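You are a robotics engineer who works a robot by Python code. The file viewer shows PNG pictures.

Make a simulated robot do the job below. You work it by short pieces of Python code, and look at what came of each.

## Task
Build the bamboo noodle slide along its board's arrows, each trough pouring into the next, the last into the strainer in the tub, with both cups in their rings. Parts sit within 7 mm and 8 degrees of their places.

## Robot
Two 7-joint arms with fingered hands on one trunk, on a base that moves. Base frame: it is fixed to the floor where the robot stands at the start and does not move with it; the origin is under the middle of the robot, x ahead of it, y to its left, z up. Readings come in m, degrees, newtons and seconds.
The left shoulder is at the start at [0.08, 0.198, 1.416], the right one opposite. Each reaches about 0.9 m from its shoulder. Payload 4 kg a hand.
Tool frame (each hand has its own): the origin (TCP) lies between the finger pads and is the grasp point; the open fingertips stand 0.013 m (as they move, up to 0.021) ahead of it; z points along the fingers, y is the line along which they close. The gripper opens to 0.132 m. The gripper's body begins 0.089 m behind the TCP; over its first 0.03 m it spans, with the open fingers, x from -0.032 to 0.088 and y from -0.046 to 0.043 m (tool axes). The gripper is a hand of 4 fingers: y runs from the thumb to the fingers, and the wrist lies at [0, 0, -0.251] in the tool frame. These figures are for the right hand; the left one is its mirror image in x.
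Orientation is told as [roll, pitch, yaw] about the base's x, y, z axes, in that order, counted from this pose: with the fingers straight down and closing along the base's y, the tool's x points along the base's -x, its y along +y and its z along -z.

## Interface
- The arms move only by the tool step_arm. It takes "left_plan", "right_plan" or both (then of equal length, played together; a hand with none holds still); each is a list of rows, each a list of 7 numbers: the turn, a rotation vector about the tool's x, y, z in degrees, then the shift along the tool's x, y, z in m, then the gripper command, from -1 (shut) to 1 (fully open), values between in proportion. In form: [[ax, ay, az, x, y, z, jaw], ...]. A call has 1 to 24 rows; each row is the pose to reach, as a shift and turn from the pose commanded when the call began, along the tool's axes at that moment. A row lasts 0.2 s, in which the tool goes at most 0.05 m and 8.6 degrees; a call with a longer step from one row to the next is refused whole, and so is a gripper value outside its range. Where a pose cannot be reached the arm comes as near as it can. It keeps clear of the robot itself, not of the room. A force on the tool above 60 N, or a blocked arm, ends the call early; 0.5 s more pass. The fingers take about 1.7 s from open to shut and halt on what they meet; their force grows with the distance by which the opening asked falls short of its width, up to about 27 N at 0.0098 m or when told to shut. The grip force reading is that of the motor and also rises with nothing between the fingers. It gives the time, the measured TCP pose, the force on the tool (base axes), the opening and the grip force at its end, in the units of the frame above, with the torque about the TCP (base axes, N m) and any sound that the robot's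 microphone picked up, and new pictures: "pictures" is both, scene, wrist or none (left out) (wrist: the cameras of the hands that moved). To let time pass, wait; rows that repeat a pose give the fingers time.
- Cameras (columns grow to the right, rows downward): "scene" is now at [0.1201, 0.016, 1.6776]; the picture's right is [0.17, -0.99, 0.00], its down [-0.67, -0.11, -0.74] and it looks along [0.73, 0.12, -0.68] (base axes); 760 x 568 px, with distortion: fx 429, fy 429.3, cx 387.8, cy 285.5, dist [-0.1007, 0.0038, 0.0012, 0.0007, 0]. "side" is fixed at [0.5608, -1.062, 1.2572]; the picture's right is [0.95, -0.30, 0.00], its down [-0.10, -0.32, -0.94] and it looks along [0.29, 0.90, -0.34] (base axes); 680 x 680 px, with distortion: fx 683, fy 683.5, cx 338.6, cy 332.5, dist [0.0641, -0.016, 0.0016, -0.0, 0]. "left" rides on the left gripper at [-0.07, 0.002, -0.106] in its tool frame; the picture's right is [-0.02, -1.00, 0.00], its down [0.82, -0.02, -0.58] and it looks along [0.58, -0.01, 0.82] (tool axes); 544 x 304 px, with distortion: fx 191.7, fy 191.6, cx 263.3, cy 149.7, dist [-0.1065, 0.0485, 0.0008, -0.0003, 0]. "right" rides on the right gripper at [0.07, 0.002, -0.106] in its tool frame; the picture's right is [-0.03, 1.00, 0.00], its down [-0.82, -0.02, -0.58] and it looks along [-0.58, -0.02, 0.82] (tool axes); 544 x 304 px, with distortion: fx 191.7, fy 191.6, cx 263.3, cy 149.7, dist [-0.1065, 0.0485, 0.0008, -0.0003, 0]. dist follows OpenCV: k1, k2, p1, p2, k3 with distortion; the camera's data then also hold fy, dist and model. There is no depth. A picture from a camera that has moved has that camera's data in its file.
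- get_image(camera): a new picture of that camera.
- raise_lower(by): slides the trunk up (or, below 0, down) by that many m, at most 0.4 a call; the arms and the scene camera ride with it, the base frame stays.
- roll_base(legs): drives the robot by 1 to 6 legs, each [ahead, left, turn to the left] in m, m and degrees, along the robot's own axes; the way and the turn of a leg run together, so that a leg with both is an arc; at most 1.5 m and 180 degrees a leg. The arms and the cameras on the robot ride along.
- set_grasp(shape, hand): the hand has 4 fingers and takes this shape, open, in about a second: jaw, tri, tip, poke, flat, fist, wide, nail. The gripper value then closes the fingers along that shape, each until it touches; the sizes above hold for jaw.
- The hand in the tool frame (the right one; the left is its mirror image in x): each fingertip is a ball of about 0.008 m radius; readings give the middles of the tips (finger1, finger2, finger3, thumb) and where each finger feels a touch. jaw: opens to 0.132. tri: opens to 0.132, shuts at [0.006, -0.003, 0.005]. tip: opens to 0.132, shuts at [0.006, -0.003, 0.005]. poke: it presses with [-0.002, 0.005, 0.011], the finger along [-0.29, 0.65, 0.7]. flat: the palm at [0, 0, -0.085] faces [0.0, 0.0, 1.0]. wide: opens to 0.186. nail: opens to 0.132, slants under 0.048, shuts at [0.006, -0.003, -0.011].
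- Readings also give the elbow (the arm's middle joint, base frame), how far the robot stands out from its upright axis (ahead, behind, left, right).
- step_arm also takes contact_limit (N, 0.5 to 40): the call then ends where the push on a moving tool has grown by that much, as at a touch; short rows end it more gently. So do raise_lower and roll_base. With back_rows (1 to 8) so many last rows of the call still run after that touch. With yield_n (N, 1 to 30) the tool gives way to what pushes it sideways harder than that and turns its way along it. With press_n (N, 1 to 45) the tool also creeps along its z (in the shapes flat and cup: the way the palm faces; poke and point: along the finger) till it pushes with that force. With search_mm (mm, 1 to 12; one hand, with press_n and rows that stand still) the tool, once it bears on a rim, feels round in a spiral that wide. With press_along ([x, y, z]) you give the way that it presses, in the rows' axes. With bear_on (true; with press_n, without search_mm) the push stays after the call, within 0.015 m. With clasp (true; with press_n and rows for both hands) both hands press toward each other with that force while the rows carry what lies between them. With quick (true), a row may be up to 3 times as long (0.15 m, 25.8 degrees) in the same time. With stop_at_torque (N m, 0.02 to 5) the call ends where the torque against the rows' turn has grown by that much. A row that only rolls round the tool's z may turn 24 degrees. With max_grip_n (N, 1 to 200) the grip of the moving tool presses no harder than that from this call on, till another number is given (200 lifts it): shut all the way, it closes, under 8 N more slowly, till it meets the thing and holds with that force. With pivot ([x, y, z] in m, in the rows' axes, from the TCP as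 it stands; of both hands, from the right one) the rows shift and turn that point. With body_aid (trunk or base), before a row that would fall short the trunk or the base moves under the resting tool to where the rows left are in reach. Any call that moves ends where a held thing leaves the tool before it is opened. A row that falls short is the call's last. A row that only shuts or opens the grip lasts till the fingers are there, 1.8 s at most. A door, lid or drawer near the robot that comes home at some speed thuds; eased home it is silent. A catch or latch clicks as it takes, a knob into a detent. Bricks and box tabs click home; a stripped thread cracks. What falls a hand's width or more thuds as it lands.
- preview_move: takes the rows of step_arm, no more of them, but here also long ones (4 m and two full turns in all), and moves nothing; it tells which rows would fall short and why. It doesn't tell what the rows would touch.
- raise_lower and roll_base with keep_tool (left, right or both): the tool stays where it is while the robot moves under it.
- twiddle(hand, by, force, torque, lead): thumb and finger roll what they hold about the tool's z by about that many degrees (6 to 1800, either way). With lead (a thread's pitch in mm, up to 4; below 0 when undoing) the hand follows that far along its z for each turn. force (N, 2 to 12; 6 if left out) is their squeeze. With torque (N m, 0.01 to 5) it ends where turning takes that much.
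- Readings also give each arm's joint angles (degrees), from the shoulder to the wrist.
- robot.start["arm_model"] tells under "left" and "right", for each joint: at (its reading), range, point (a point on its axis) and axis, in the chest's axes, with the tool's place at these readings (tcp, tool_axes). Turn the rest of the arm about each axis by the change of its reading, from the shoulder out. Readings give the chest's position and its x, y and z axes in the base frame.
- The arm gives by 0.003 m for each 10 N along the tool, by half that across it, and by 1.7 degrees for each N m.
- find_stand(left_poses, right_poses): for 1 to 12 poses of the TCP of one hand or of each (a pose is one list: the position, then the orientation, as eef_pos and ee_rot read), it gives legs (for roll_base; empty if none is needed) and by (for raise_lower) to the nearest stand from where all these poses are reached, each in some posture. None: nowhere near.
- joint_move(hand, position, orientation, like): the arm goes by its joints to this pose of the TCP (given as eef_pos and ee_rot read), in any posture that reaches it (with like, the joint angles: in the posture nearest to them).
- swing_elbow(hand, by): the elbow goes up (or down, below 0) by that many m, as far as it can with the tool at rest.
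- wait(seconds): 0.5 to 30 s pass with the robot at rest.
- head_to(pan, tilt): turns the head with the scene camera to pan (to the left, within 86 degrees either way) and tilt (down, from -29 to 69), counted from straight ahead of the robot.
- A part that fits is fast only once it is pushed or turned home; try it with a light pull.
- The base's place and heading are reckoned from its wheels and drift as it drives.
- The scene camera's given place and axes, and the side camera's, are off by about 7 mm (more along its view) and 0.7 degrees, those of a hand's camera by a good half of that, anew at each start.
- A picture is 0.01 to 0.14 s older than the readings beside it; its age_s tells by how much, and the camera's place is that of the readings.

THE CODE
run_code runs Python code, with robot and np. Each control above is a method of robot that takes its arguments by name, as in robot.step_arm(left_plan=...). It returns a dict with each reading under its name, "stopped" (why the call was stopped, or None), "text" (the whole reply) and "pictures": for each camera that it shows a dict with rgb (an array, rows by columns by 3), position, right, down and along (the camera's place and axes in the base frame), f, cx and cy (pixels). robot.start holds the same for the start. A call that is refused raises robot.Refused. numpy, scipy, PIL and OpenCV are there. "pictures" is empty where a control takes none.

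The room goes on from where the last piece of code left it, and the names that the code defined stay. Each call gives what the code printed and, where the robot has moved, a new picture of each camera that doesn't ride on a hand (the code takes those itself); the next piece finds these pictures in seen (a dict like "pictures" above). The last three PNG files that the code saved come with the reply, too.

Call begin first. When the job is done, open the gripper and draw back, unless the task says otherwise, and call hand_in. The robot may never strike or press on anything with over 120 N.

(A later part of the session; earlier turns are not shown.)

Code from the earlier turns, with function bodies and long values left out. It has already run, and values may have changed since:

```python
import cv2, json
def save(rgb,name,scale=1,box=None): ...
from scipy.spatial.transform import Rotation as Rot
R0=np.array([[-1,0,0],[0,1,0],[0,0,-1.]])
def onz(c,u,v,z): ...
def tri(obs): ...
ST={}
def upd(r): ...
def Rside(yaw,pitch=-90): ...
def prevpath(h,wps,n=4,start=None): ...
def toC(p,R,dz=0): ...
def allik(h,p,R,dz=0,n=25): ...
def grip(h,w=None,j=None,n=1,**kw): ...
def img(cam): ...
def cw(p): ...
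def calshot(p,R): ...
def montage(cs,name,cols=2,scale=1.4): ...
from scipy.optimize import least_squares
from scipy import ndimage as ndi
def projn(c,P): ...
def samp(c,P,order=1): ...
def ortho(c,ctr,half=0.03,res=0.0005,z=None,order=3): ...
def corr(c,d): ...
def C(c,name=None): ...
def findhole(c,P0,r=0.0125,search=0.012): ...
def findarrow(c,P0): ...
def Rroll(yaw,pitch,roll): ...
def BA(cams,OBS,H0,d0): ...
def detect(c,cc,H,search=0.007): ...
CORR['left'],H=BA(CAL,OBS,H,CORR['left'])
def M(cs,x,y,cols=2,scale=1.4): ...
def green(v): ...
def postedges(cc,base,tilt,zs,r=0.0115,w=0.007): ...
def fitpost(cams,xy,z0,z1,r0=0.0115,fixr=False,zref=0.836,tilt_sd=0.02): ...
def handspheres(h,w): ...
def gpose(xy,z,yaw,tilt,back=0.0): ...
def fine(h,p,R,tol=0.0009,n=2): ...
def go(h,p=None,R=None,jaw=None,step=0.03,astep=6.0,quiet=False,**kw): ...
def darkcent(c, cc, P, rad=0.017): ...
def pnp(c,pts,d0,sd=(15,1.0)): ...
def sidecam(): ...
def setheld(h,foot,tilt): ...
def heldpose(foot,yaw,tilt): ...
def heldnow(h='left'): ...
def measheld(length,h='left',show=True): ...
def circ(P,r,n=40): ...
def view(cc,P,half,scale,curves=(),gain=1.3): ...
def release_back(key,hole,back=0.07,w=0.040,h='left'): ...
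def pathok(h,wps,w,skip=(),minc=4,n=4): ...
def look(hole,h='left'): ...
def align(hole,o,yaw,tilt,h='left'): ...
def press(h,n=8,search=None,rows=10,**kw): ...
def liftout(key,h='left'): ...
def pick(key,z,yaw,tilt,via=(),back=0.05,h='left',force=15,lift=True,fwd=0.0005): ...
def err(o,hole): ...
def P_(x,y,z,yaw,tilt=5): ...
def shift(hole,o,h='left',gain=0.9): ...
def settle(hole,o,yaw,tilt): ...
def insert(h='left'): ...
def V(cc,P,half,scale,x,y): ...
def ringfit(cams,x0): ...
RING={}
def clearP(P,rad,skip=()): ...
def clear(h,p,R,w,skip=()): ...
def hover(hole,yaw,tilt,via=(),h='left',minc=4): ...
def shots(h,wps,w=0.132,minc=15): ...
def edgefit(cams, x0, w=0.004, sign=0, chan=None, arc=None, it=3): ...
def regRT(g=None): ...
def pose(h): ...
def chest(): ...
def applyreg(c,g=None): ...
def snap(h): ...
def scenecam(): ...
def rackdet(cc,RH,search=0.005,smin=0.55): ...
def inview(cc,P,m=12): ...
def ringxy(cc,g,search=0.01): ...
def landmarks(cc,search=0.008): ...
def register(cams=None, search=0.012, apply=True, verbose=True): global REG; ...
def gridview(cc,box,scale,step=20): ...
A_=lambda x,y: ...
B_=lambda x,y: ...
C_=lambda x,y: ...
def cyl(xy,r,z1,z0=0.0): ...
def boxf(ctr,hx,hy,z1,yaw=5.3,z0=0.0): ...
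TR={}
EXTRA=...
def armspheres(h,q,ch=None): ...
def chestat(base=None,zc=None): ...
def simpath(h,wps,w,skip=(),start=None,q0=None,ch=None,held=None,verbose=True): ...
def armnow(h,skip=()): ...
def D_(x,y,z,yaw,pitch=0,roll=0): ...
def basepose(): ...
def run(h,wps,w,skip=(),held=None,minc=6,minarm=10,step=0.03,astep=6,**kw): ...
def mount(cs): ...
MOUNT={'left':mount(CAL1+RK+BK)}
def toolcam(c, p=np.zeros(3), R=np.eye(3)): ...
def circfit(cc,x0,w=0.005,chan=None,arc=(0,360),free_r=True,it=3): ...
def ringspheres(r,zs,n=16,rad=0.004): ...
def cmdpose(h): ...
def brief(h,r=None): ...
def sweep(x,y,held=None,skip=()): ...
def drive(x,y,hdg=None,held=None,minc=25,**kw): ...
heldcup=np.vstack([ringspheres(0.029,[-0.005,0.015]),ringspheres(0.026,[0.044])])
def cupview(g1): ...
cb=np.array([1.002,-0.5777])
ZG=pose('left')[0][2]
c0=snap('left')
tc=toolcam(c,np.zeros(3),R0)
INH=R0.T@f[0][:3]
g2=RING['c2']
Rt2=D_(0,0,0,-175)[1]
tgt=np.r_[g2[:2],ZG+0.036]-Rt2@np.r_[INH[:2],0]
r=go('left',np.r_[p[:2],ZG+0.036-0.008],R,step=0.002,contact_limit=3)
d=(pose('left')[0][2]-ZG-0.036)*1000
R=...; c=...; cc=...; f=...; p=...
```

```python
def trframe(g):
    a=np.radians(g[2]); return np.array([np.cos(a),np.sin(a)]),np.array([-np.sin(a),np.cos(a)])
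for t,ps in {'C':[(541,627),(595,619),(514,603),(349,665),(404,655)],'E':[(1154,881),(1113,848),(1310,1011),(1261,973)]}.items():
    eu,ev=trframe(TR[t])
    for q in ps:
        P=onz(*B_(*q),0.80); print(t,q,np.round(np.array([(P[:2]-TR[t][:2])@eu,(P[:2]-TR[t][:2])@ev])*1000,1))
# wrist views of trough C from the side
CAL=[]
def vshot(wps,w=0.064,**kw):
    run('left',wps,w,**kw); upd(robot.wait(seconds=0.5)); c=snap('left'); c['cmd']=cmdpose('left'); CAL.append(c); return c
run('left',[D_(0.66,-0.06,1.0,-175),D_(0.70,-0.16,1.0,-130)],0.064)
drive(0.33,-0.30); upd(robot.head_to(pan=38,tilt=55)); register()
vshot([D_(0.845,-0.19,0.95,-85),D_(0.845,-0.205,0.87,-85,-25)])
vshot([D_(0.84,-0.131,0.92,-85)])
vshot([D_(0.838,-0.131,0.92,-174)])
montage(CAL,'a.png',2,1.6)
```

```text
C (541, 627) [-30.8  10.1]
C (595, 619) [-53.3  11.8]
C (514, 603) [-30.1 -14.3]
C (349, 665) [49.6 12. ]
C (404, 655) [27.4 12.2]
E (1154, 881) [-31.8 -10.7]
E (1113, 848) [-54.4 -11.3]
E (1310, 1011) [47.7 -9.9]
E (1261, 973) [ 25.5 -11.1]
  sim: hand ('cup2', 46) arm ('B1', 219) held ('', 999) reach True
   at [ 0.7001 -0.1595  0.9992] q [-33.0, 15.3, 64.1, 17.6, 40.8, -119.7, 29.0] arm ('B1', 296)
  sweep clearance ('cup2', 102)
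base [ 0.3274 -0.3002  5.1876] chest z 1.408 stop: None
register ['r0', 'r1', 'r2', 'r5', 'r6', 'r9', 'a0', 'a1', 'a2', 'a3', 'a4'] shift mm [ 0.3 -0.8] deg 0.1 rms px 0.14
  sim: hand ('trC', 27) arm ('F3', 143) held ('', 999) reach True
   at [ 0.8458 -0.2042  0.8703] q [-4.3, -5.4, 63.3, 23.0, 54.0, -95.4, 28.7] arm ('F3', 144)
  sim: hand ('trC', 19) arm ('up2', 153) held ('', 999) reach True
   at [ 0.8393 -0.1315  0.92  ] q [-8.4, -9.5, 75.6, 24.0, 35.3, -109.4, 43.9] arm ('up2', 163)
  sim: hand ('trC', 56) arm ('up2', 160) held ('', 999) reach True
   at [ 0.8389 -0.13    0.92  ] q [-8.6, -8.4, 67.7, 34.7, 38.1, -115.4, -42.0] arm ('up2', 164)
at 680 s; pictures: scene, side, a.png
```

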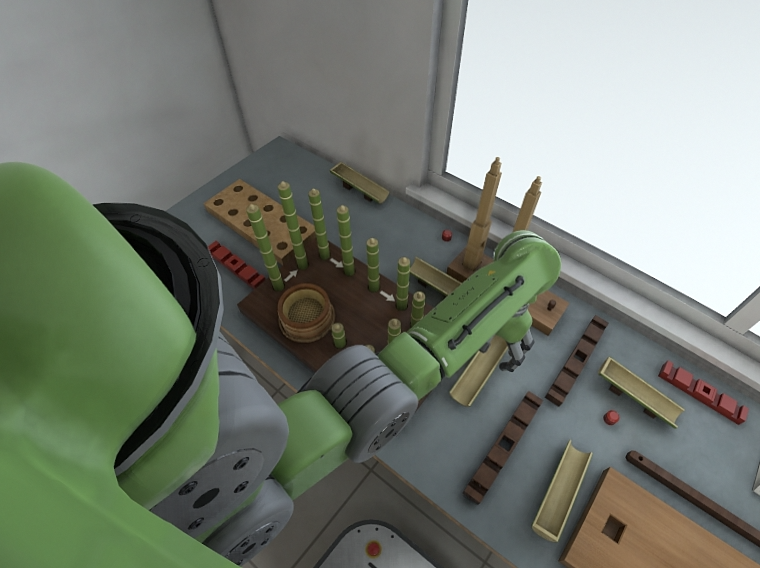

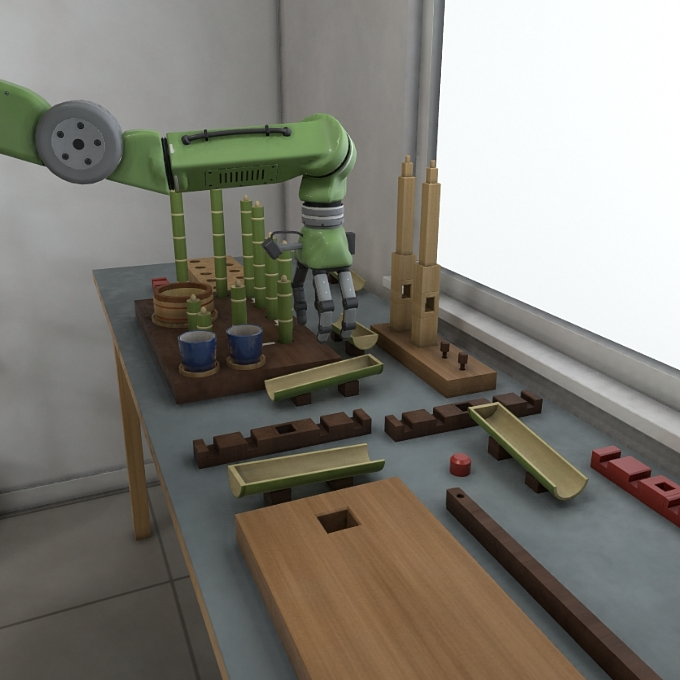

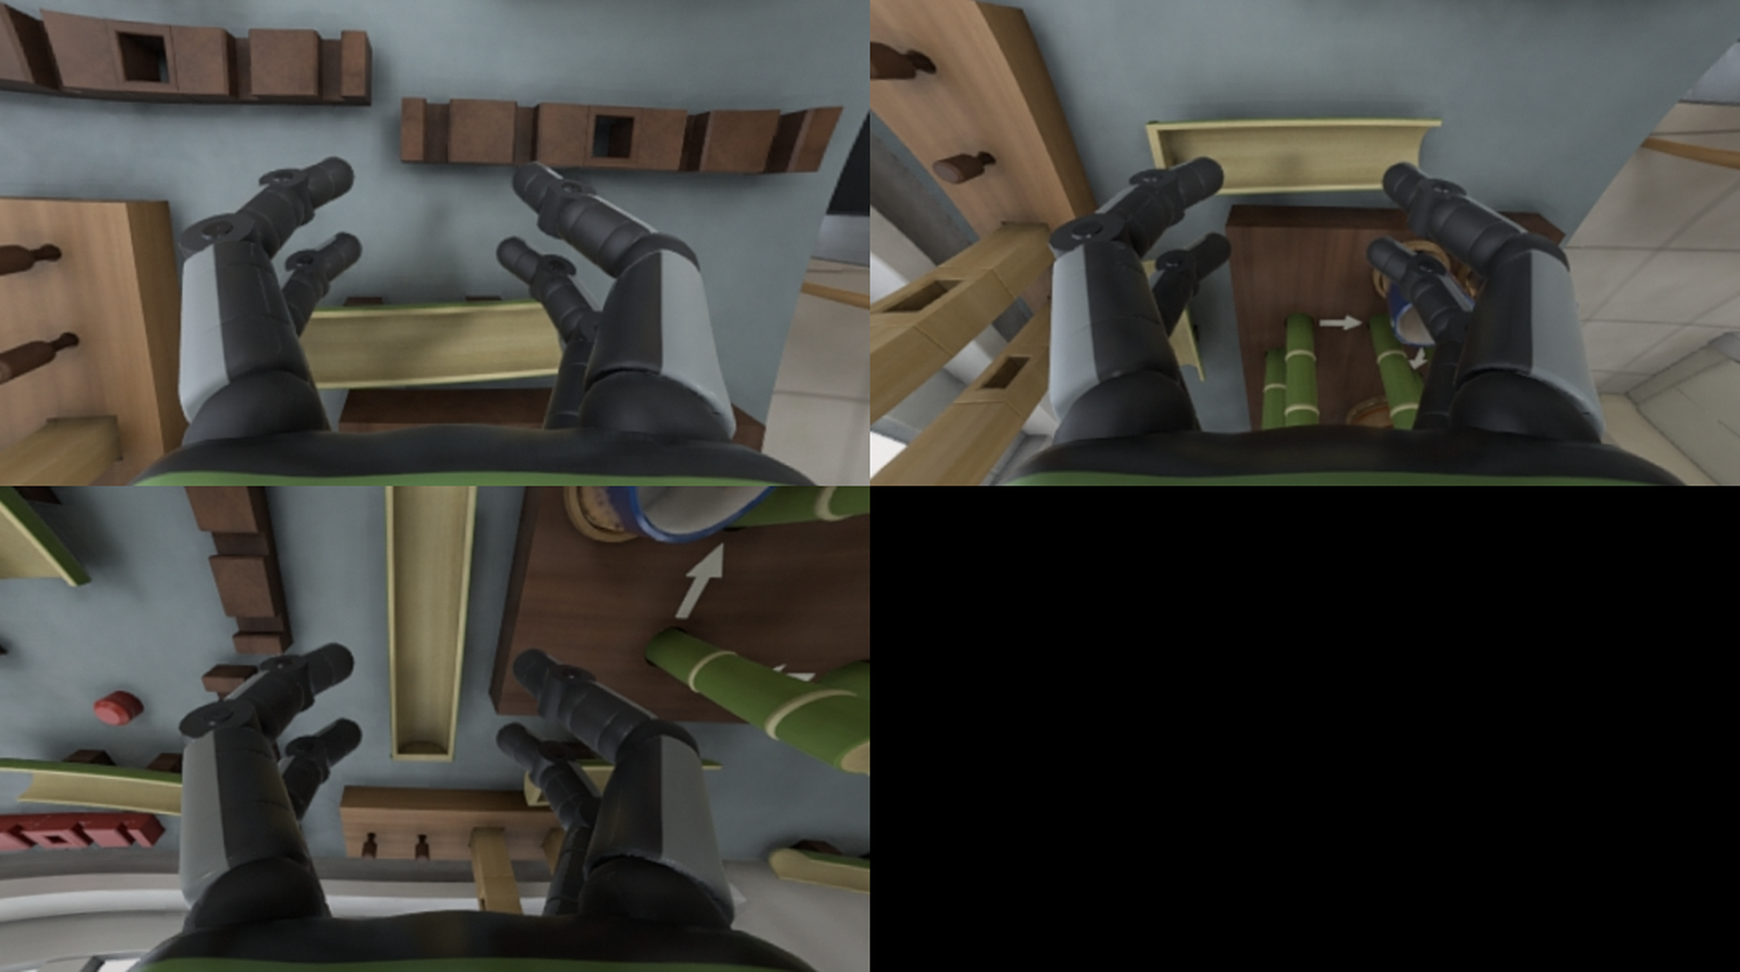

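```python
TM=dict(L=0.179,W=0.0235,ri=0.0198,zc=0.0422,uc=0.0024,s=np.radians(5.4))
def trpts(m=None):
    m=m or TM; a=np.array([np.cos(m['s']),0,-np.sin(m['s'])]); n=np.array([np.sin(m['s']),0,np.cos(m['s'])]); v=np.array([0,1.,0]); c=np.array([m['uc'],0,m['zc']]); P=[];N=[];K=[]
    for sg in (1,-1):
        for t in np.linspace(-0.47,0.47,30): P.append(c+a*t*m['L']+v*sg*m['W']); N.append(v*sg); K.append(0)
    for t in np.linspace(-0.8,0.8,12): P.append(c-a*m['L']/2+v*t*m['W']); N.append(-a); K.append(1)
    for ph in np.radians(np.linspace(-60,60,12)): P.append(c+a*m['L']/2+m['ri']*(np.sin(ph)*v-np.cos(ph)*n)); N.append(a); K.append(2)
    return np.array(P),np.array(N),np.array(K)
def trT(x):  # x,y,z,yaw,pitch,roll(deg)
    return np.array(x[:3]),Rot.from_euler('ZYX',x[3:6],degrees=True).as_matrix()
def tredges(cc,x,w=4.0,m=None):
    P,N,K=trpts(m); t,R=trT(x); Pw=P@R.T+t; Nw=N@R.T; uv=projn(cc,Pw); nn=projn(cc,Pw+Nw*0.001)-uv; nn/=np.linalg.norm(nn,axis=1)[:,None]
    tg=np.where((K==0)[:,None],R[:,0][None],R[:,1][None]); tt=projn(cc,Pw+tg*0.001)-uv; tt/=np.linalg.norm(tt,axis=1)[:,None]; n2=np.c_[-tt[:,1],tt[:,0]]; nn=n2*np.sign((n2*nn).sum(1))[:,None]
    s=np.arange(-w-2,w+2.01,0.25); Q=uv[:,None]+nn[:,None]*s[None,:,None]; im=cc['rgb'].astype(np.float32); hh,ww=im.shape[:2]
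    V=np.stack([ndi.map_coordinates(im[...,k],[Q[...,1],Q[...,0]],order=1,mode='nearest') for k in range(3)],-1)
    Y=V[...,0]*0.9+V[...,1]*0.4-V[...,2]*0.5; g=-ndi.gaussian_filter1d(Y,2,axis=1,order=1); out=[]
    d=Pw-cc['position']; front=(d@cc['along'])>0.45*np.linalg.norm(d,axis=1); camu=(cc['position']-t)@R[:,0]
    for i in range(len(P)):
        if not front[i] or not(3<uv[i,0]<ww-4 and 2<uv[i,1]<hh-4): continue
        if K[i]==2 and camu>P[i,0]-0.01: continue
        gi=g[i,8:-8]; j=gi.argmax()+8
        if gi.max()<1.5 or j in (8,len(s)-9): continue
        vi=V[i,j-6]; 
        if not(vi[0]>vi[2]*1.15 and vi[0]>60 and vi[1]>0.85*vi[0]): continue
        ww_=np.clip(g[i]-0.6*g[i,j],0,None)*(np.abs(np.arange(len(s))-j)<6); out.append((i,uv[i]+nn[i]*(ww_@s/ww_.sum()),nn[i]))
    return out
def trfit(cams,x0,free=(0,1,3),ws=(8,4,2.5),sd=None,dims=()):
    x=np.array(x0,float); m=dict(TM); free=list(free); x00=x.copy(); sd=np.array([.02,.02,.004,10,3,3]) if sd is None else np.array(sd)
    for w in ws:
        E=[(cc,tredges(cc,x,w,m)) for cc in cams]; E=[(cc,np.array([e[0] for e in l]),np.array([e[1] for e in l]),np.array([e[2] for e in l])) for cc,l in E if len(l)]
        def res(a):
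            y=x.copy(); y[free]=a[:len(free)]; mm=dict(m); mm.update(zip(dims,a[len(free):])); P=trpts(mm)[0]; t,R=trT(y)
            return np.r_[np.concatenate([((projn(cc,P[I]@R.T+t)-U)*Nn).sum(1) for cc,I,U,Nn in E]),0.3*((y-x00)/sd)[free]]
        f=least_squares(res,np.r_[x[free],[m[k] for k in dims]],loss='cauchy',f_scale=0.5,x_scale='jac'); x[free]=f.x[:len(free)]; m.update(zip(dims,f.x[len(free):]))
    K=trpts()[2]; cnt=[int(sum((K[I]==k).sum() for _,I,_,_ in E)) for k in range(3)]
    return x,cnt,round(float(np.median(np.abs(f.fun))),2),m
def trcurves(x,blocks=True):
    t,R=trT(x); P=trpts()[0]; cv=[(P@R.T+t,(255,0,0))]
    if blocks:
        sq=np.array([[u0+a,b,0] for u0 in (-0.04,0.04) for k in np.linspace(-1,1,7) for a,b in ((k*.0113,.0113),(k*.0113,-.0113),(.0113,k*.0113),(-.0113,k*.0113))]); cv.append((sq@R.T+t,(0,255,255)))
    return cv
def trx0(t):
    eu,ev=trframe(TR[t]); return np.r_[TR[t][:2]-eu*0.0024,0.80,TR[t][2],0,0]
cs=[toolcam(c,*c['cmd']) for c in CAL]
for k in range(3): print(k,trfit([cs[k]],trx0('C'))[:3])
f=trfit(cs,trx0('C'),dims=('L','W','zc','s')); print(f); print(trx0('C'))
x=f[0]; save(np.vstack([np.hstack([view(cs[0],x[:3]+[0,0,.03],(100,50),4,trcurves(x)),view(cs[1],x[:3]+[0,0,.03],(100,50),4,trcurves(x))]),np.hstack([view(cs[2],x[:3]+[0.03,0,.03],(100,100),4,trcurves(x)),view(sidecam(),x[:3]+[0,0,.03],(66,66),6,trcurves(x))[:792,:792].repeat(1,0)[np.r_[0:792,784:792]][:,np.r_[0:792,784:792]]])]),'a.png')
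```

```text
0 (array([   0.8389,   -0.1308,    0.8   , -174.1471,    0.    ,    0.    ]), [48, 0, 6], 0.15)
1 (array([   0.8399,   -0.1304,    0.8   , -173.8909,    0.    ,    0.    ]), [50, 8, 10], 0.13)
2 (array([   0.8435,   -0.13  ,    0.8   , -173.8799,    0.    ,    0.    ]), [59, 12, 0], 0.1)
(array([   0.8406,   -0.1303,    0.8   , -173.8429,    0.    ,    0.    ]), [155, 19, 16], 0.13, {'L': np.float64(0.1806704518680477), 'W': np.float64(0.023567255492625026), 'ri': 0.0198, 'zc': np.float64(0.04194282336376728), 'uc': 0.0024, 's': np.float64(0.0870937322121063)})
[   0.8408   -0.1308    0.8    -174.0736    0.        0.    ]
at 680 s; pictures: a.png
```

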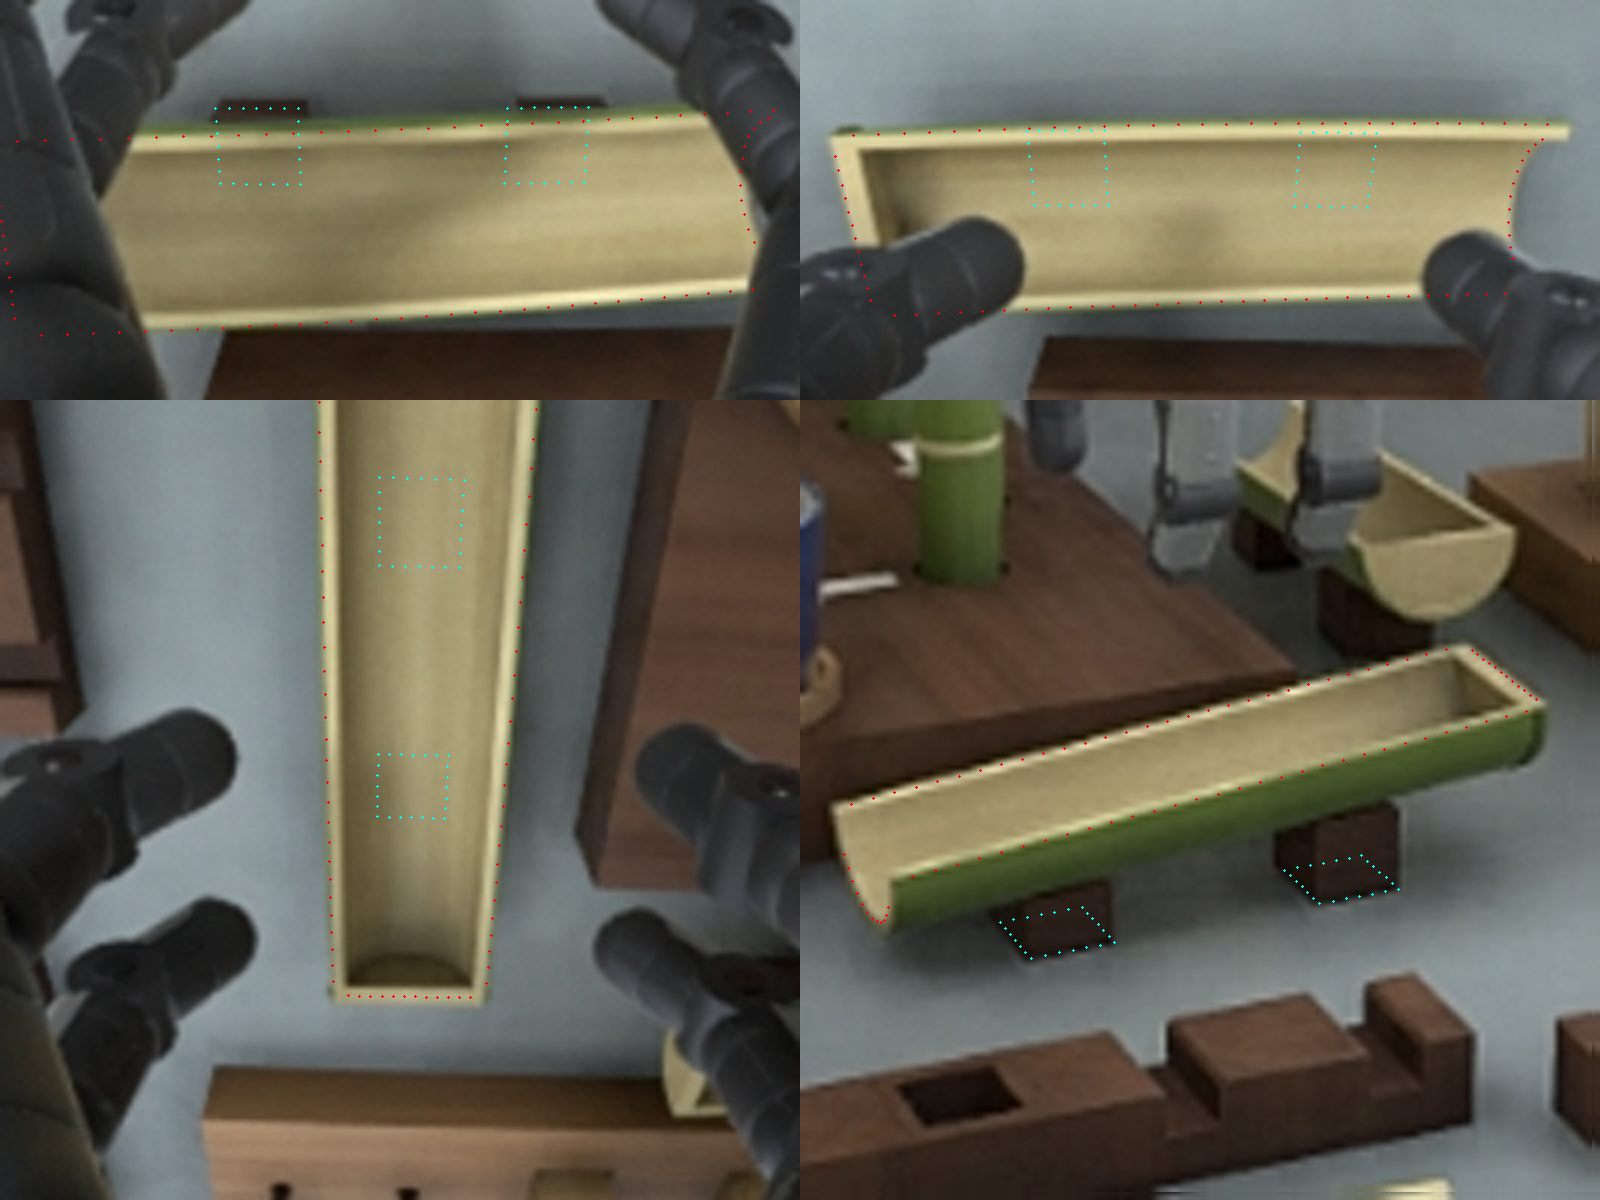

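```python
TM.update(L=0.180,s=np.radians(5.0),zc=0.042,uc=0.0021)
for k in range(3): print(k,trfit([cs[k]],trx0('C'))[:3])
XC=trfit(cs,trx0('C'))[0]; print(XC)
for k in ('c1','c2','tub'): pass
RINGM=dict(RING)
def landmarks(cc,search=0.008,_old=landmarks): return [l for l in _old(cc,search) if l[0] not in ('tub','c1','c2')]
run('left',[D_(0.85,-0.13,1.06,-130),D_(0.86,-0.12,1.08,-85)],0.064)
drive(0.38,-0.15); upd(robot.head_to(pan=35,tilt=58)); register(); brief('left')
CAL=[]; xb=trx0('B')
vshot([D_(0.935,0.06,1.05,-86),D_(0.937,0.03,0.95,-86)])
vshot([D_(0.937,0.085,0.90,-86)])
cs=[toolcam(c,*c['cmd']) for c in CAL]
for k in range(2): print(k,trfit([cs[k]],xb,ws=(12,6,3))[:3])
f=trfit(cs,xb,ws=(12,6,3)); xb=f[0]; print(f[:3]); print('with side',trfit(cs+[sidecam()],xb)[:3])
save(np.hstack([view(k,xb[:3]+[0,0,.03],(70,110),4,trcurves(xb)) for k in cs]),'a.png')
```

```text
0 (array([   0.8395,   -0.1306,    0.8   , -173.9056,    0.    ,    0.    ]), [48, 0, 6], 0.15)
1 (array([   0.8403,   -0.1303,    0.8   , -173.7849,    0.    ,    0.    ]), [49, 7, 10], 0.13)
2 (array([   0.8433,   -0.13  ,    0.8   , -173.8677,    0.    ,    0.    ]), [59, 12, 0], 0.09)
[   0.8404   -0.1303    0.8    -173.8522    0.        0.    ]
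  sim: hand ('cup1', 69) arm ('up2', 162) held ('', 999) reach True
   at [ 0.8602 -0.1213  1.0807] q [-7.0, -0.4, 96.4, 8.0, 47.9, -131.3, 54.9] arm ('up2', 214)
  sweep clearance ('up1', 42)
base [ 0.3828 -0.1548  4.5837] chest z 1.4083 stop: None
register ['r0', 'r1', 'r2', 'r3', 'r5', 'r6', 'r7', 'r9', 'a4'] shift mm [-0.3  1. ] deg 0.11 rms px 0.15
left pos [0.9118 0.0292 1.0808] rot [ -0.3  -0.1 -85.1] F [0.4, 0.2, 0.1] T [0.01, 0.05, 0.02] w 0.0637 g 0.0 stop: 
  sim: hand ('up1', 17) arm ('up1', 54) held ('', 999) reach True
   at [0.9383 0.0319 0.95  ] q [-6.8, 4.5, 71.7, 14.4, 35.5, -109.8, 41.3] arm ('up1', 56)
  sim: hand ('up1', 13) arm ('up1', 37) held ('', 999) reach True
   at [0.9381 0.0853 0.8999] q [-0.5, 7.4, 61.8, 15.5, 31.8, -102.0, 31.2] arm ('up1', 39)
0 (array([ 0.9419,  0.0644,  0.8   , 92.2306,  0.    ,  0.    ]), [60, 12, 11], 0.3)
1 (array([ 0.9421,  0.0677,  0.8   , 92.3115,  0.    ,  0.    ]), [52, 0, 12], 0.18)
(array([ 0.942 ,  0.0676,  0.8   , 92.2306,  0.    ,  0.    ]), [112, 2, 23], 0.16)
with side (array([ 0.942 ,  0.0674,  0.8   , 92.2505,  0.    ,  0.    ]), [168, 11, 27], 0.21)
at 691 s; pictures: scene, side, a.png
```

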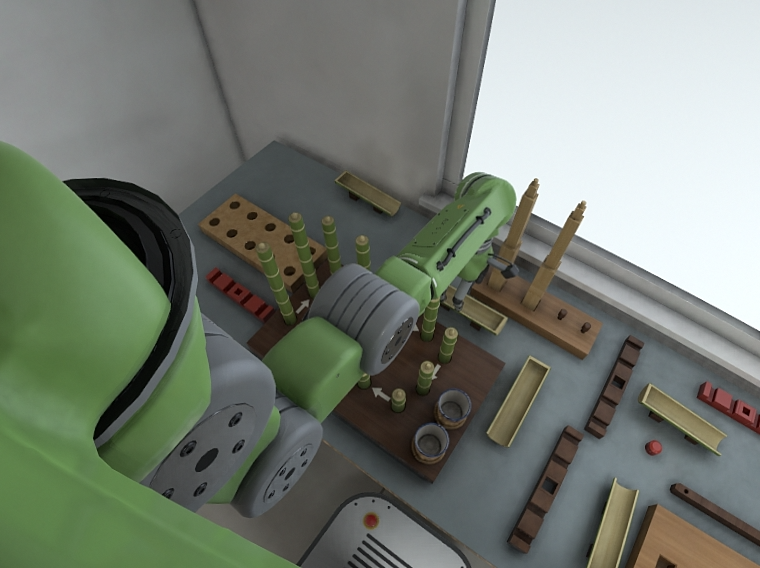

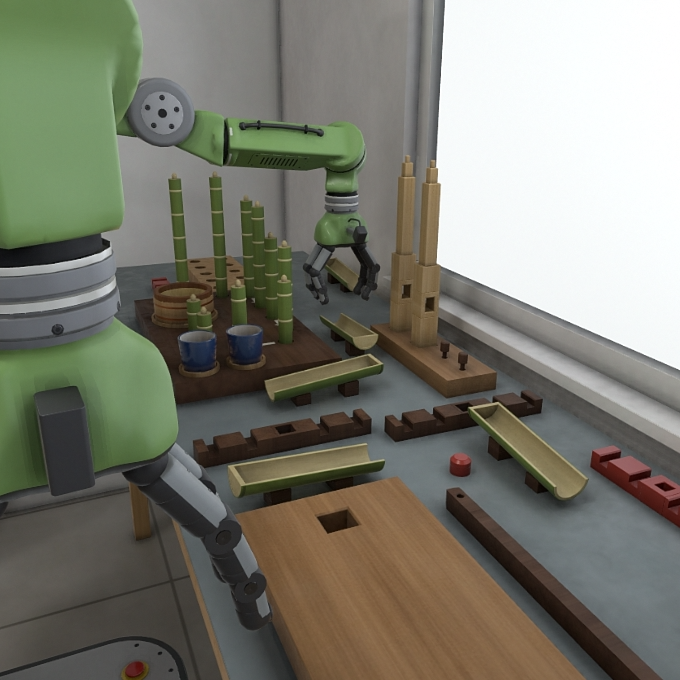

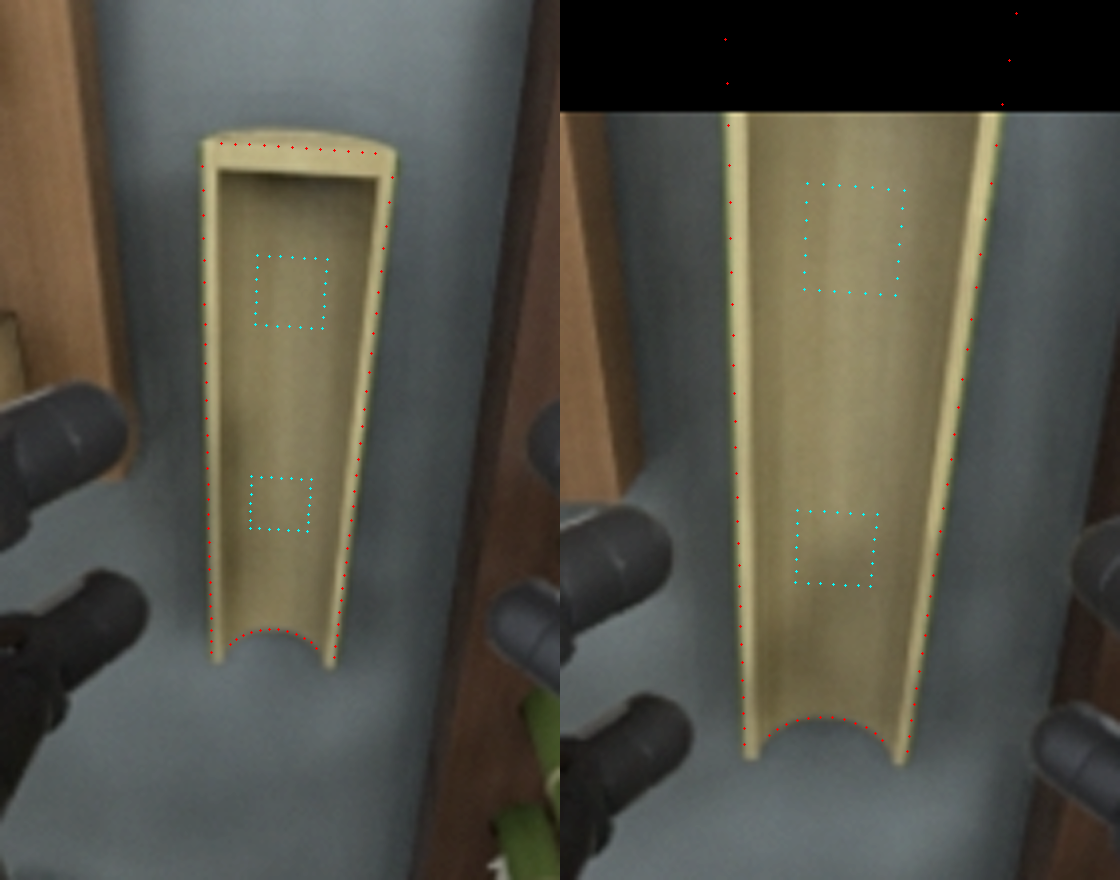

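```python
_tredges=tredges
def tredges(cc,x,w=4.0,m=None):
    out=_tredges(cc,x,w,m); t,R=trT(x); P,N,K=trpts(m); camu=(cc['position']-t)@R[:,0]
    return [e for e in out if not(K[e[0]]==1 and camu<P[e[0],0]+0.005)]
def Tof(x):
    t,R=trT(x); T=np.eye(4); T[:3,:3]=R; T[:3,3]=t; return T
def xof(T): return np.r_[T[:3,3],Rot.from_matrix(T[:3,:3]).as_euler('ZYX',degrees=True)]
def Tpr(p,R):
    T=np.eye(4); T[:3,:3]=R; T[:3,3]=p; return T
def trspheres(Tin):
    S=[]
    for u in np.linspace(-0.085,0.089,14):
        z=0.042-(u-0.002)*0.0875
        S+=[[u,0.0195,z-0.003,0.004],[u,-0.0195,z-0.003,0.004],[u,0.014,z-0.014,0.004],[u,-0.014,z-0.014,0.004],[u,0,z-0.0195,0.004]]
    for u0 in (-0.04,0.04):
        for a in (-0.008,0.008):
            for b in (-0.008,0.008): S.append([u0+a,b,0.004,0.004])
    S=np.array(S); return np.c_[S[:,:3]@Tin[:3,:3].T+Tin[:3,3],S[:,3]]
def trpick(name,x,hyaw,w=0.060,force=10,zg=0.841,minc=5):
    global TIN,HT,C0
    grip('left',w)
    r=run('left',[D_(x[0],x[1],0.885,hyaw)],w,skip=['tr'+name],minc=minc)
    r=run('left',[D_(x[0],x[1],zg,hyaw)],w,skip=['tr'+name],step=0.008,contact_limit=3,minc=minc); assert not r['stopped']
    grip('left',j=-1,max_grip_n=force); grip('left',j=-1,n=2); brief('left'); print('  ',ST['left_fingertips'],ST.get('left_touch'))
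    p,R=cmdpose('left'); pm=pose('left')[0]; C0=snap('left'); cc=toolcam(C0,p,R); print('   cmd',p,'meas',pm)
    f=trfit([cc],x); print('   on table (z fixed)',f[:3]); f6=trfit([cc],f[0],free=(0,1,2,3,4,5),ws=(3,2)); print('   free',f6[:3])
    go('left',p+[0,0,0.025],R,step=0.005,contact_limit=6,quiet=True); r=upd(robot.wait(seconds=1)); print('  ',r['left_mean force'],ST.get('left_touch'))
    c=snap('left'); cc=toolcam(c,p,R); g6=trfit([cc],f6[0],free=(0,1,2,3,4,5),ws=(4,2)); print('   lifted',g6[:3],'change',np.round((g6[0]-f6[0])*[1000,1000,1000,1,1,1],1))
    xe=f[0].copy(); eu,ev=trframe([0,0,xe[3]]); da=(x[:2]-xe[:2])@eu; print('   along-axis disagreement mm',round(da*1000,1)); xe[:2]+=eu*da*0.5
    xe+=(g6[0]-f6[0])*0.7
    TIN=np.linalg.inv(Tpr(p,R))@Tof(xe); HT=trspheres(TIN); EXTRA.pop('tr'+name,None); print('   in hand',xof(Tpr(np.zeros(3),R0)@TIN))
    save(view(cc,p+[0,0,0],(130,125),3,trcurves(g6[0])),'a.png')
xb=trfit(cs+[sidecam()],xb)[0]; print(xb)
trpick('B',xb,xb[3]-180)
```

```text
[ 0.942   0.0676  0.8    92.254   0.      0.    ]
  sim: hand ('up1', 11) arm ('up1', 30) held ('', 999) reach True
   at [0.9429 0.0674 0.8843] q [-2.7, 10.1, 57.6, 14.8, 30.3, -99.1, 30.6] arm ('up1', 31)
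  sim: hand ('holder', 2) arm ('up1', 30) held ('', 999) reach True
Traceback (most recent call last):
  File "code79", line 35, in <module>
    trpick('B',xb,xb[3]-180)
    ~~~~~~^^^^^^^^^^^^^^^^^^
  File "code79", line 24, in trpick
    r=run('left',[D_(x[0],x[1],zg,hyaw)],w,skip=['tr'+name],step=0.008,contact_limit=3,minc=minc); assert not r['stopped']
  File "code58", line 4, in run
    if 'every row' not in t or wo[0][1]<minc or wo[1][1]<minarm or wo[2][1]<minc: raise RuntimeError('path refused: '+t)
                                                                                  ^^^^^^^^^^^^^^^^^^^^^^^^^^^^^^^^^^^^^^
RuntimeError: path refused: every row is in reach
at 692 s; pictures: scene, side
```

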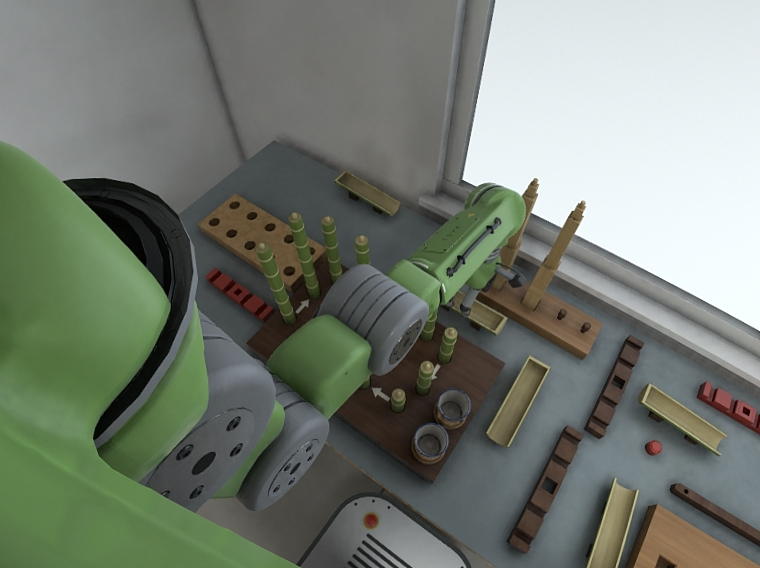

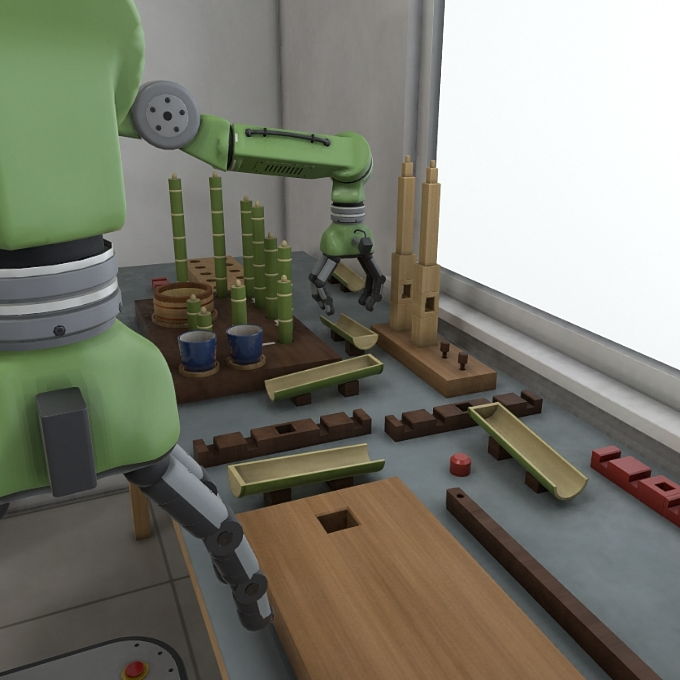

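```python
c=snap('left'); p,R=cmdpose('left'); cc=toolcam(c,p,R)
im,G=ortho(cs[0],[0.99,0.06,0.830],(0.04,0.07),0.00025); im=im.astype(np.uint8).copy()
for k in range(0,321,40): cv2.line(im,(0,k),(20,k),(255,255,0),1)
save(im,'b.png',2)
hp=onz(*V(cs[0],xb[:3]+[0,0,.03],(70,110),4,96,100),0.830); print(hp)
grip('left',0.056); print(clear('left',*D_(xb[0],xb[1],0.8415,xb[3]-180),0.056,['trB']))
trpick('B',xb,xb[3]-180,w=0.056,zg=0.8415,minc=3)
```

```text
[ 0.9988 -0.025   0.83  ]
[('holder', 4), ('up1', 13), ('board', 19)]
  sim: hand ('up1', 13) arm ('up1', 30) held ('', 999) reach True
   at [0.9411 0.0687 0.8851] q [-2.6, 9.5, 58.1, 15.0, 30.4, -99.2, 30.6] arm ('up1', 33)
  sim: hand ('holder', 4) arm ('up1', 30) held ('', 999) reach True
   at [0.9419 0.0681 0.8424] q [-2.5, 13.6, 48.6, 14.6, 27.4, -91.5, 26.6] arm ('up1', 34)
left pos [0.9435 0.0695 0.8408] rot [  0.2  -0.2 -87.9] F [-0.4, 0.5, -0.4] T [0.02, 0.02, 0.01] w 0.0405 g 9.5 stop: 
   [[-0.018, 0.0278, 0.0044], [0.0176, 0.0283, 0.0047], [0.0179, -0.0291, 0.0048], [-0.0188, -0.0283, 0.0051]] [[-0.0185, 0.0218, 0.0035], [0.0171, 0.0238, 0.0039], [0.0191, -0.0234, 0.0034], [-0.0176, -0.0224, 0.0043]]
   cmd [0.9419 0.0678 0.8418] meas [0.9435 0.0695 0.8408]
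   on table (z fixed) (array([ 0.9405,  0.0706,  0.8   , 92.6203,  0.    ,  0.    ]), [58, 0, 11], 0.35)
   free (array([ 0.9397,  0.0696,  0.8015, 92.4226,  0.476 ,  1.3905]), [57, 0, 11], 0.12)
   [0.18, 0.08, -0.5] [[-0.0186, 0.022, 0.0043], [0.0179, 0.0225, 0.0035], [0.0191, -0.0231, 0.0041], [-0.0182, -0.0216, 0.0044]]
   lifted (array([ 0.9392,  0.0702,  0.801 , 92.2909,  0.5112,  1.9544]), [58, 0, 9], 0.12) change [-0.5  0.6 -0.4 -0.1  0.   0.6]
   along-axis disagreement mm -3.1
   in hand [  -0.0019   -0.0016   -0.0421 -179.6359   -0.0456    0.4292]
at 700 s; pictures: scene, side, b.png, a.png
```

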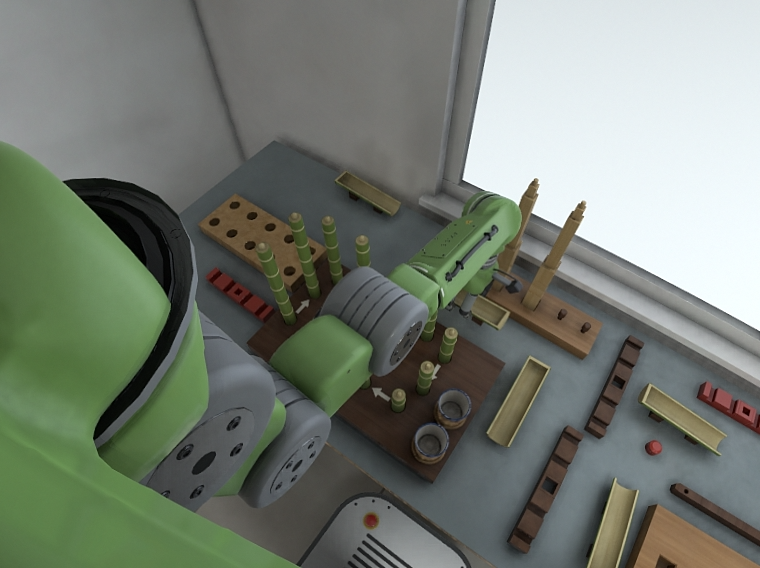

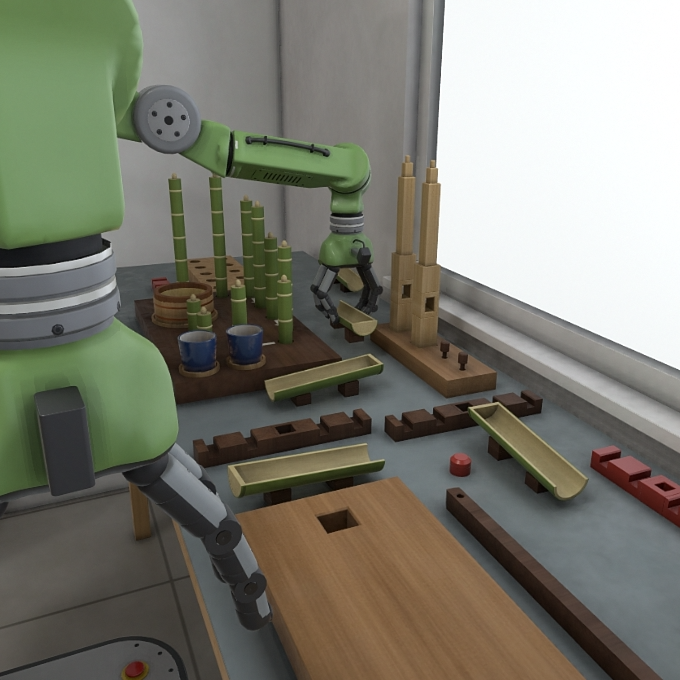

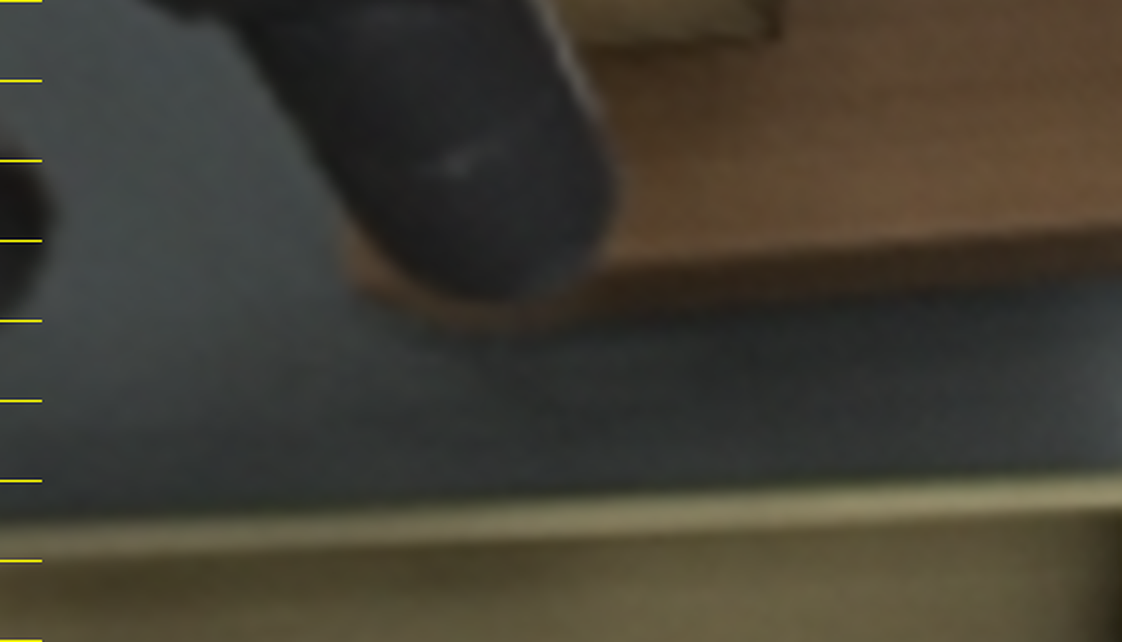

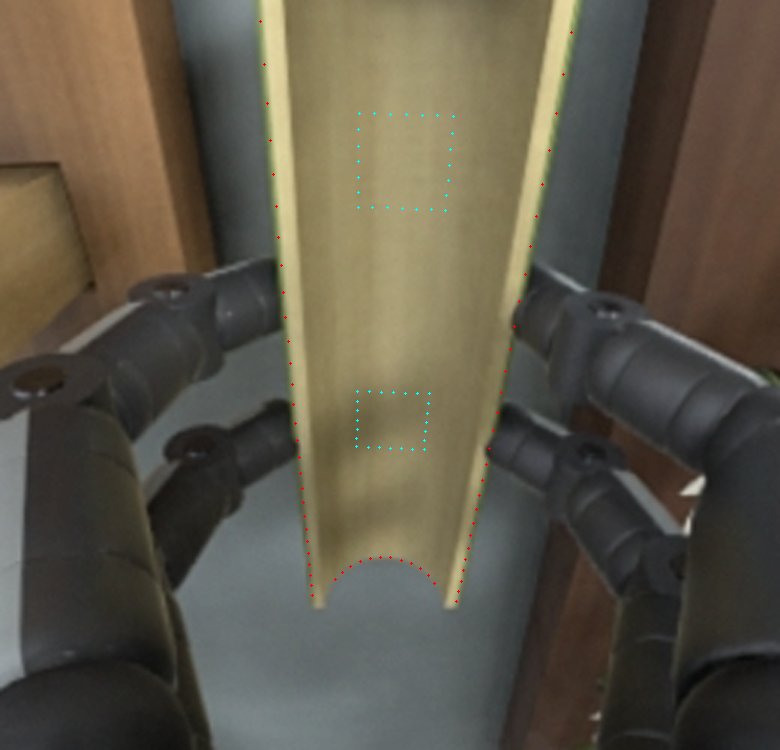

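```python
run('left',[D_(0.938,0.068,0.93,-87.8),D_(0.932,0.065,1.02,-87),D_(0.92,0.05,1.10,-85)],0.045,held=HT)
drive(0.16,-0.10,held=HT); upd(robot.head_to(pan=20,tilt=58)); register(); brief('left')
PTOP={k:0.8975+0.0463*(k-1) for k in range(1,6)}   # shoulder height of the posts on the board
HCLS=[5,5,4,4,3,3,2,2,1,1]
def pegfit(cc,i,xy=None):
    P=np.r_[H[i][:2] if xy is None else xy,PTOP[HCLS[i]]]
    im,G=ortho(cc,P,0.024,0.0004,order=1); b=(im[...,0]*1.0+im[...,1]*0.2).astype(np.float32); n=38; yy,xx=np.mgrid[-n:n+1,-n:n+1]; k=(np.hypot(xx,yy)*0.0004<0.0117).astype(np.float32)
    sc=cv2.matchTemplate(b,k,cv2.TM_CCOEFF_NORMED); a,c_=np.unravel_index(sc.argmax(),sc.shape); P=G[a+n,c_+n]
    f=circfit(cc,np.r_[P,0.0117],w=0.0025,chan=[-1,0,-0.3],arc=(0,360)); return f[0],round(float(sc.max()),2),f[2]
def trtarget(pa,pb,z):
    d=pb[:2]-pa[:2]; return np.r_[(pa[:2]+pb[:2])/2,z,np.degrees(np.arctan2(d[1],d[0])),0,0]
def toolfor(x):
    T=Tof(x)@np.linalg.inv(TIN); return T[:3,3],T[:3,:3]
def pegshot(i,k,lat,dz=0.085,skip=()):
    # camera almost over peg i, trough shifted sideways by lat (trough's left positive)
    x=trtarget(H[2*k],H[2*k+1],PTOP[HCLS[i]]+dz-0.042); p,R=toolfor(x); eu,ev=trframe([0,0,x[3]])
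    cam=p+R@MOUNT['left'][0]; fw=-(R@[-1,0,0])[:2]; p[:2]+=H[i][:2]-fw*0.035-cam[:2]+ev*lat
    run('left',[(p,R)],0.045,held=HT,skip=skip); upd(robot.wait(seconds=0.5)); c=snap('left'); pc,Rc=cmdpose('left'); cc=toolcam(c,pc,Rc); cr=C(c)
    f=pegfit(cc,i); print('  peg',i+1,f,'d mm',np.round((f[0][:2]-H[i][:2])*1000,1),'| by camera reading',np.round((pegfit(cr,i)[0][:2]-H[i][:2])*1000,1))
    return f[0],view(cc,f[0][:3],(45,45),6,[(circ(f[0][:3],f[0][3]),(255,0,0))])
run('left',[D_(0.64,0.12,1.03,-85)],0.045,held=HT)
pa,ia=pegshot(8,4,0.062); pb,ib=pegshot(9,4,0.062)
save(np.hstack([ia,ib]),'a.png'); print(np.linalg.norm(pa[:2]-pb[:2]))
```

```text
sim: hand ('up1', 14) arm ('up1', 32) held ('holder', 40) reach True
   at [0.9186 0.0497 1.0999] q [-4.7, 3.3, 96.5, 5.8, 49.9, -134.2, 54.8] arm ('up1', 182)
  sweep clearance ('up1', 42)
base [ 0.1597 -0.0993  4.5967] chest z 1.4083 stop: None
register ['r0', 'r1', 'r2', 'r5', 'r6', 'r7', 'r8', 'a2', 'a4'] shift mm [-0.6  1.1] deg 0.16 rms px 0.12
left pos [0.6966 0.1036 1.1   ] rot [ -0.2   0.1 -84.8] F [1.4, 0.7, -1.6] T [0.0, 0.01, -0.01] w 0.0405 g 10.3 stop: 
  sim: hand ('F1', 108) arm ('B5', 230) held ('F1', 84) reach True
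   at [0.6399 0.1191 1.0302] q [-2.4, -20.9, 96.2, 28.7, 47.6, -130.8, 50.1] arm ('B5', 232)
  sim: hand ('B2', 67) arm ('B5', 234) held ('B2', 58) reach True
   at [0.6157 0.0675 0.9832] q [-9.7, -29.9, 94.3, 34.6, 42.1, -122.0, 52.0] arm ('B5', 251)
  peg 9 (array([0.6807, 0.0399, 0.8975, 0.0116]), 0.82, 0.1) d mm [0.  0.9] | by camera reading [2.7 1.7]
  sim: hand ('F1', 66) arm ('B5', 187) held ('tubN', 47) reach True
   at [0.6074 0.147  0.9819] q [2.1, -32.0, 94.2, 37.2, 42.8, -122.6, 40.6] arm ('B5', 187)
  peg 10 (array([0.6739, 0.1196, 0.8975, 0.0116]), 0.8, 0.1) d mm [0.6 1.3] | by camera reading [-0.2  1. ]
0.0800193193756259
at 712 s; pictures: scene, side, a.png
```

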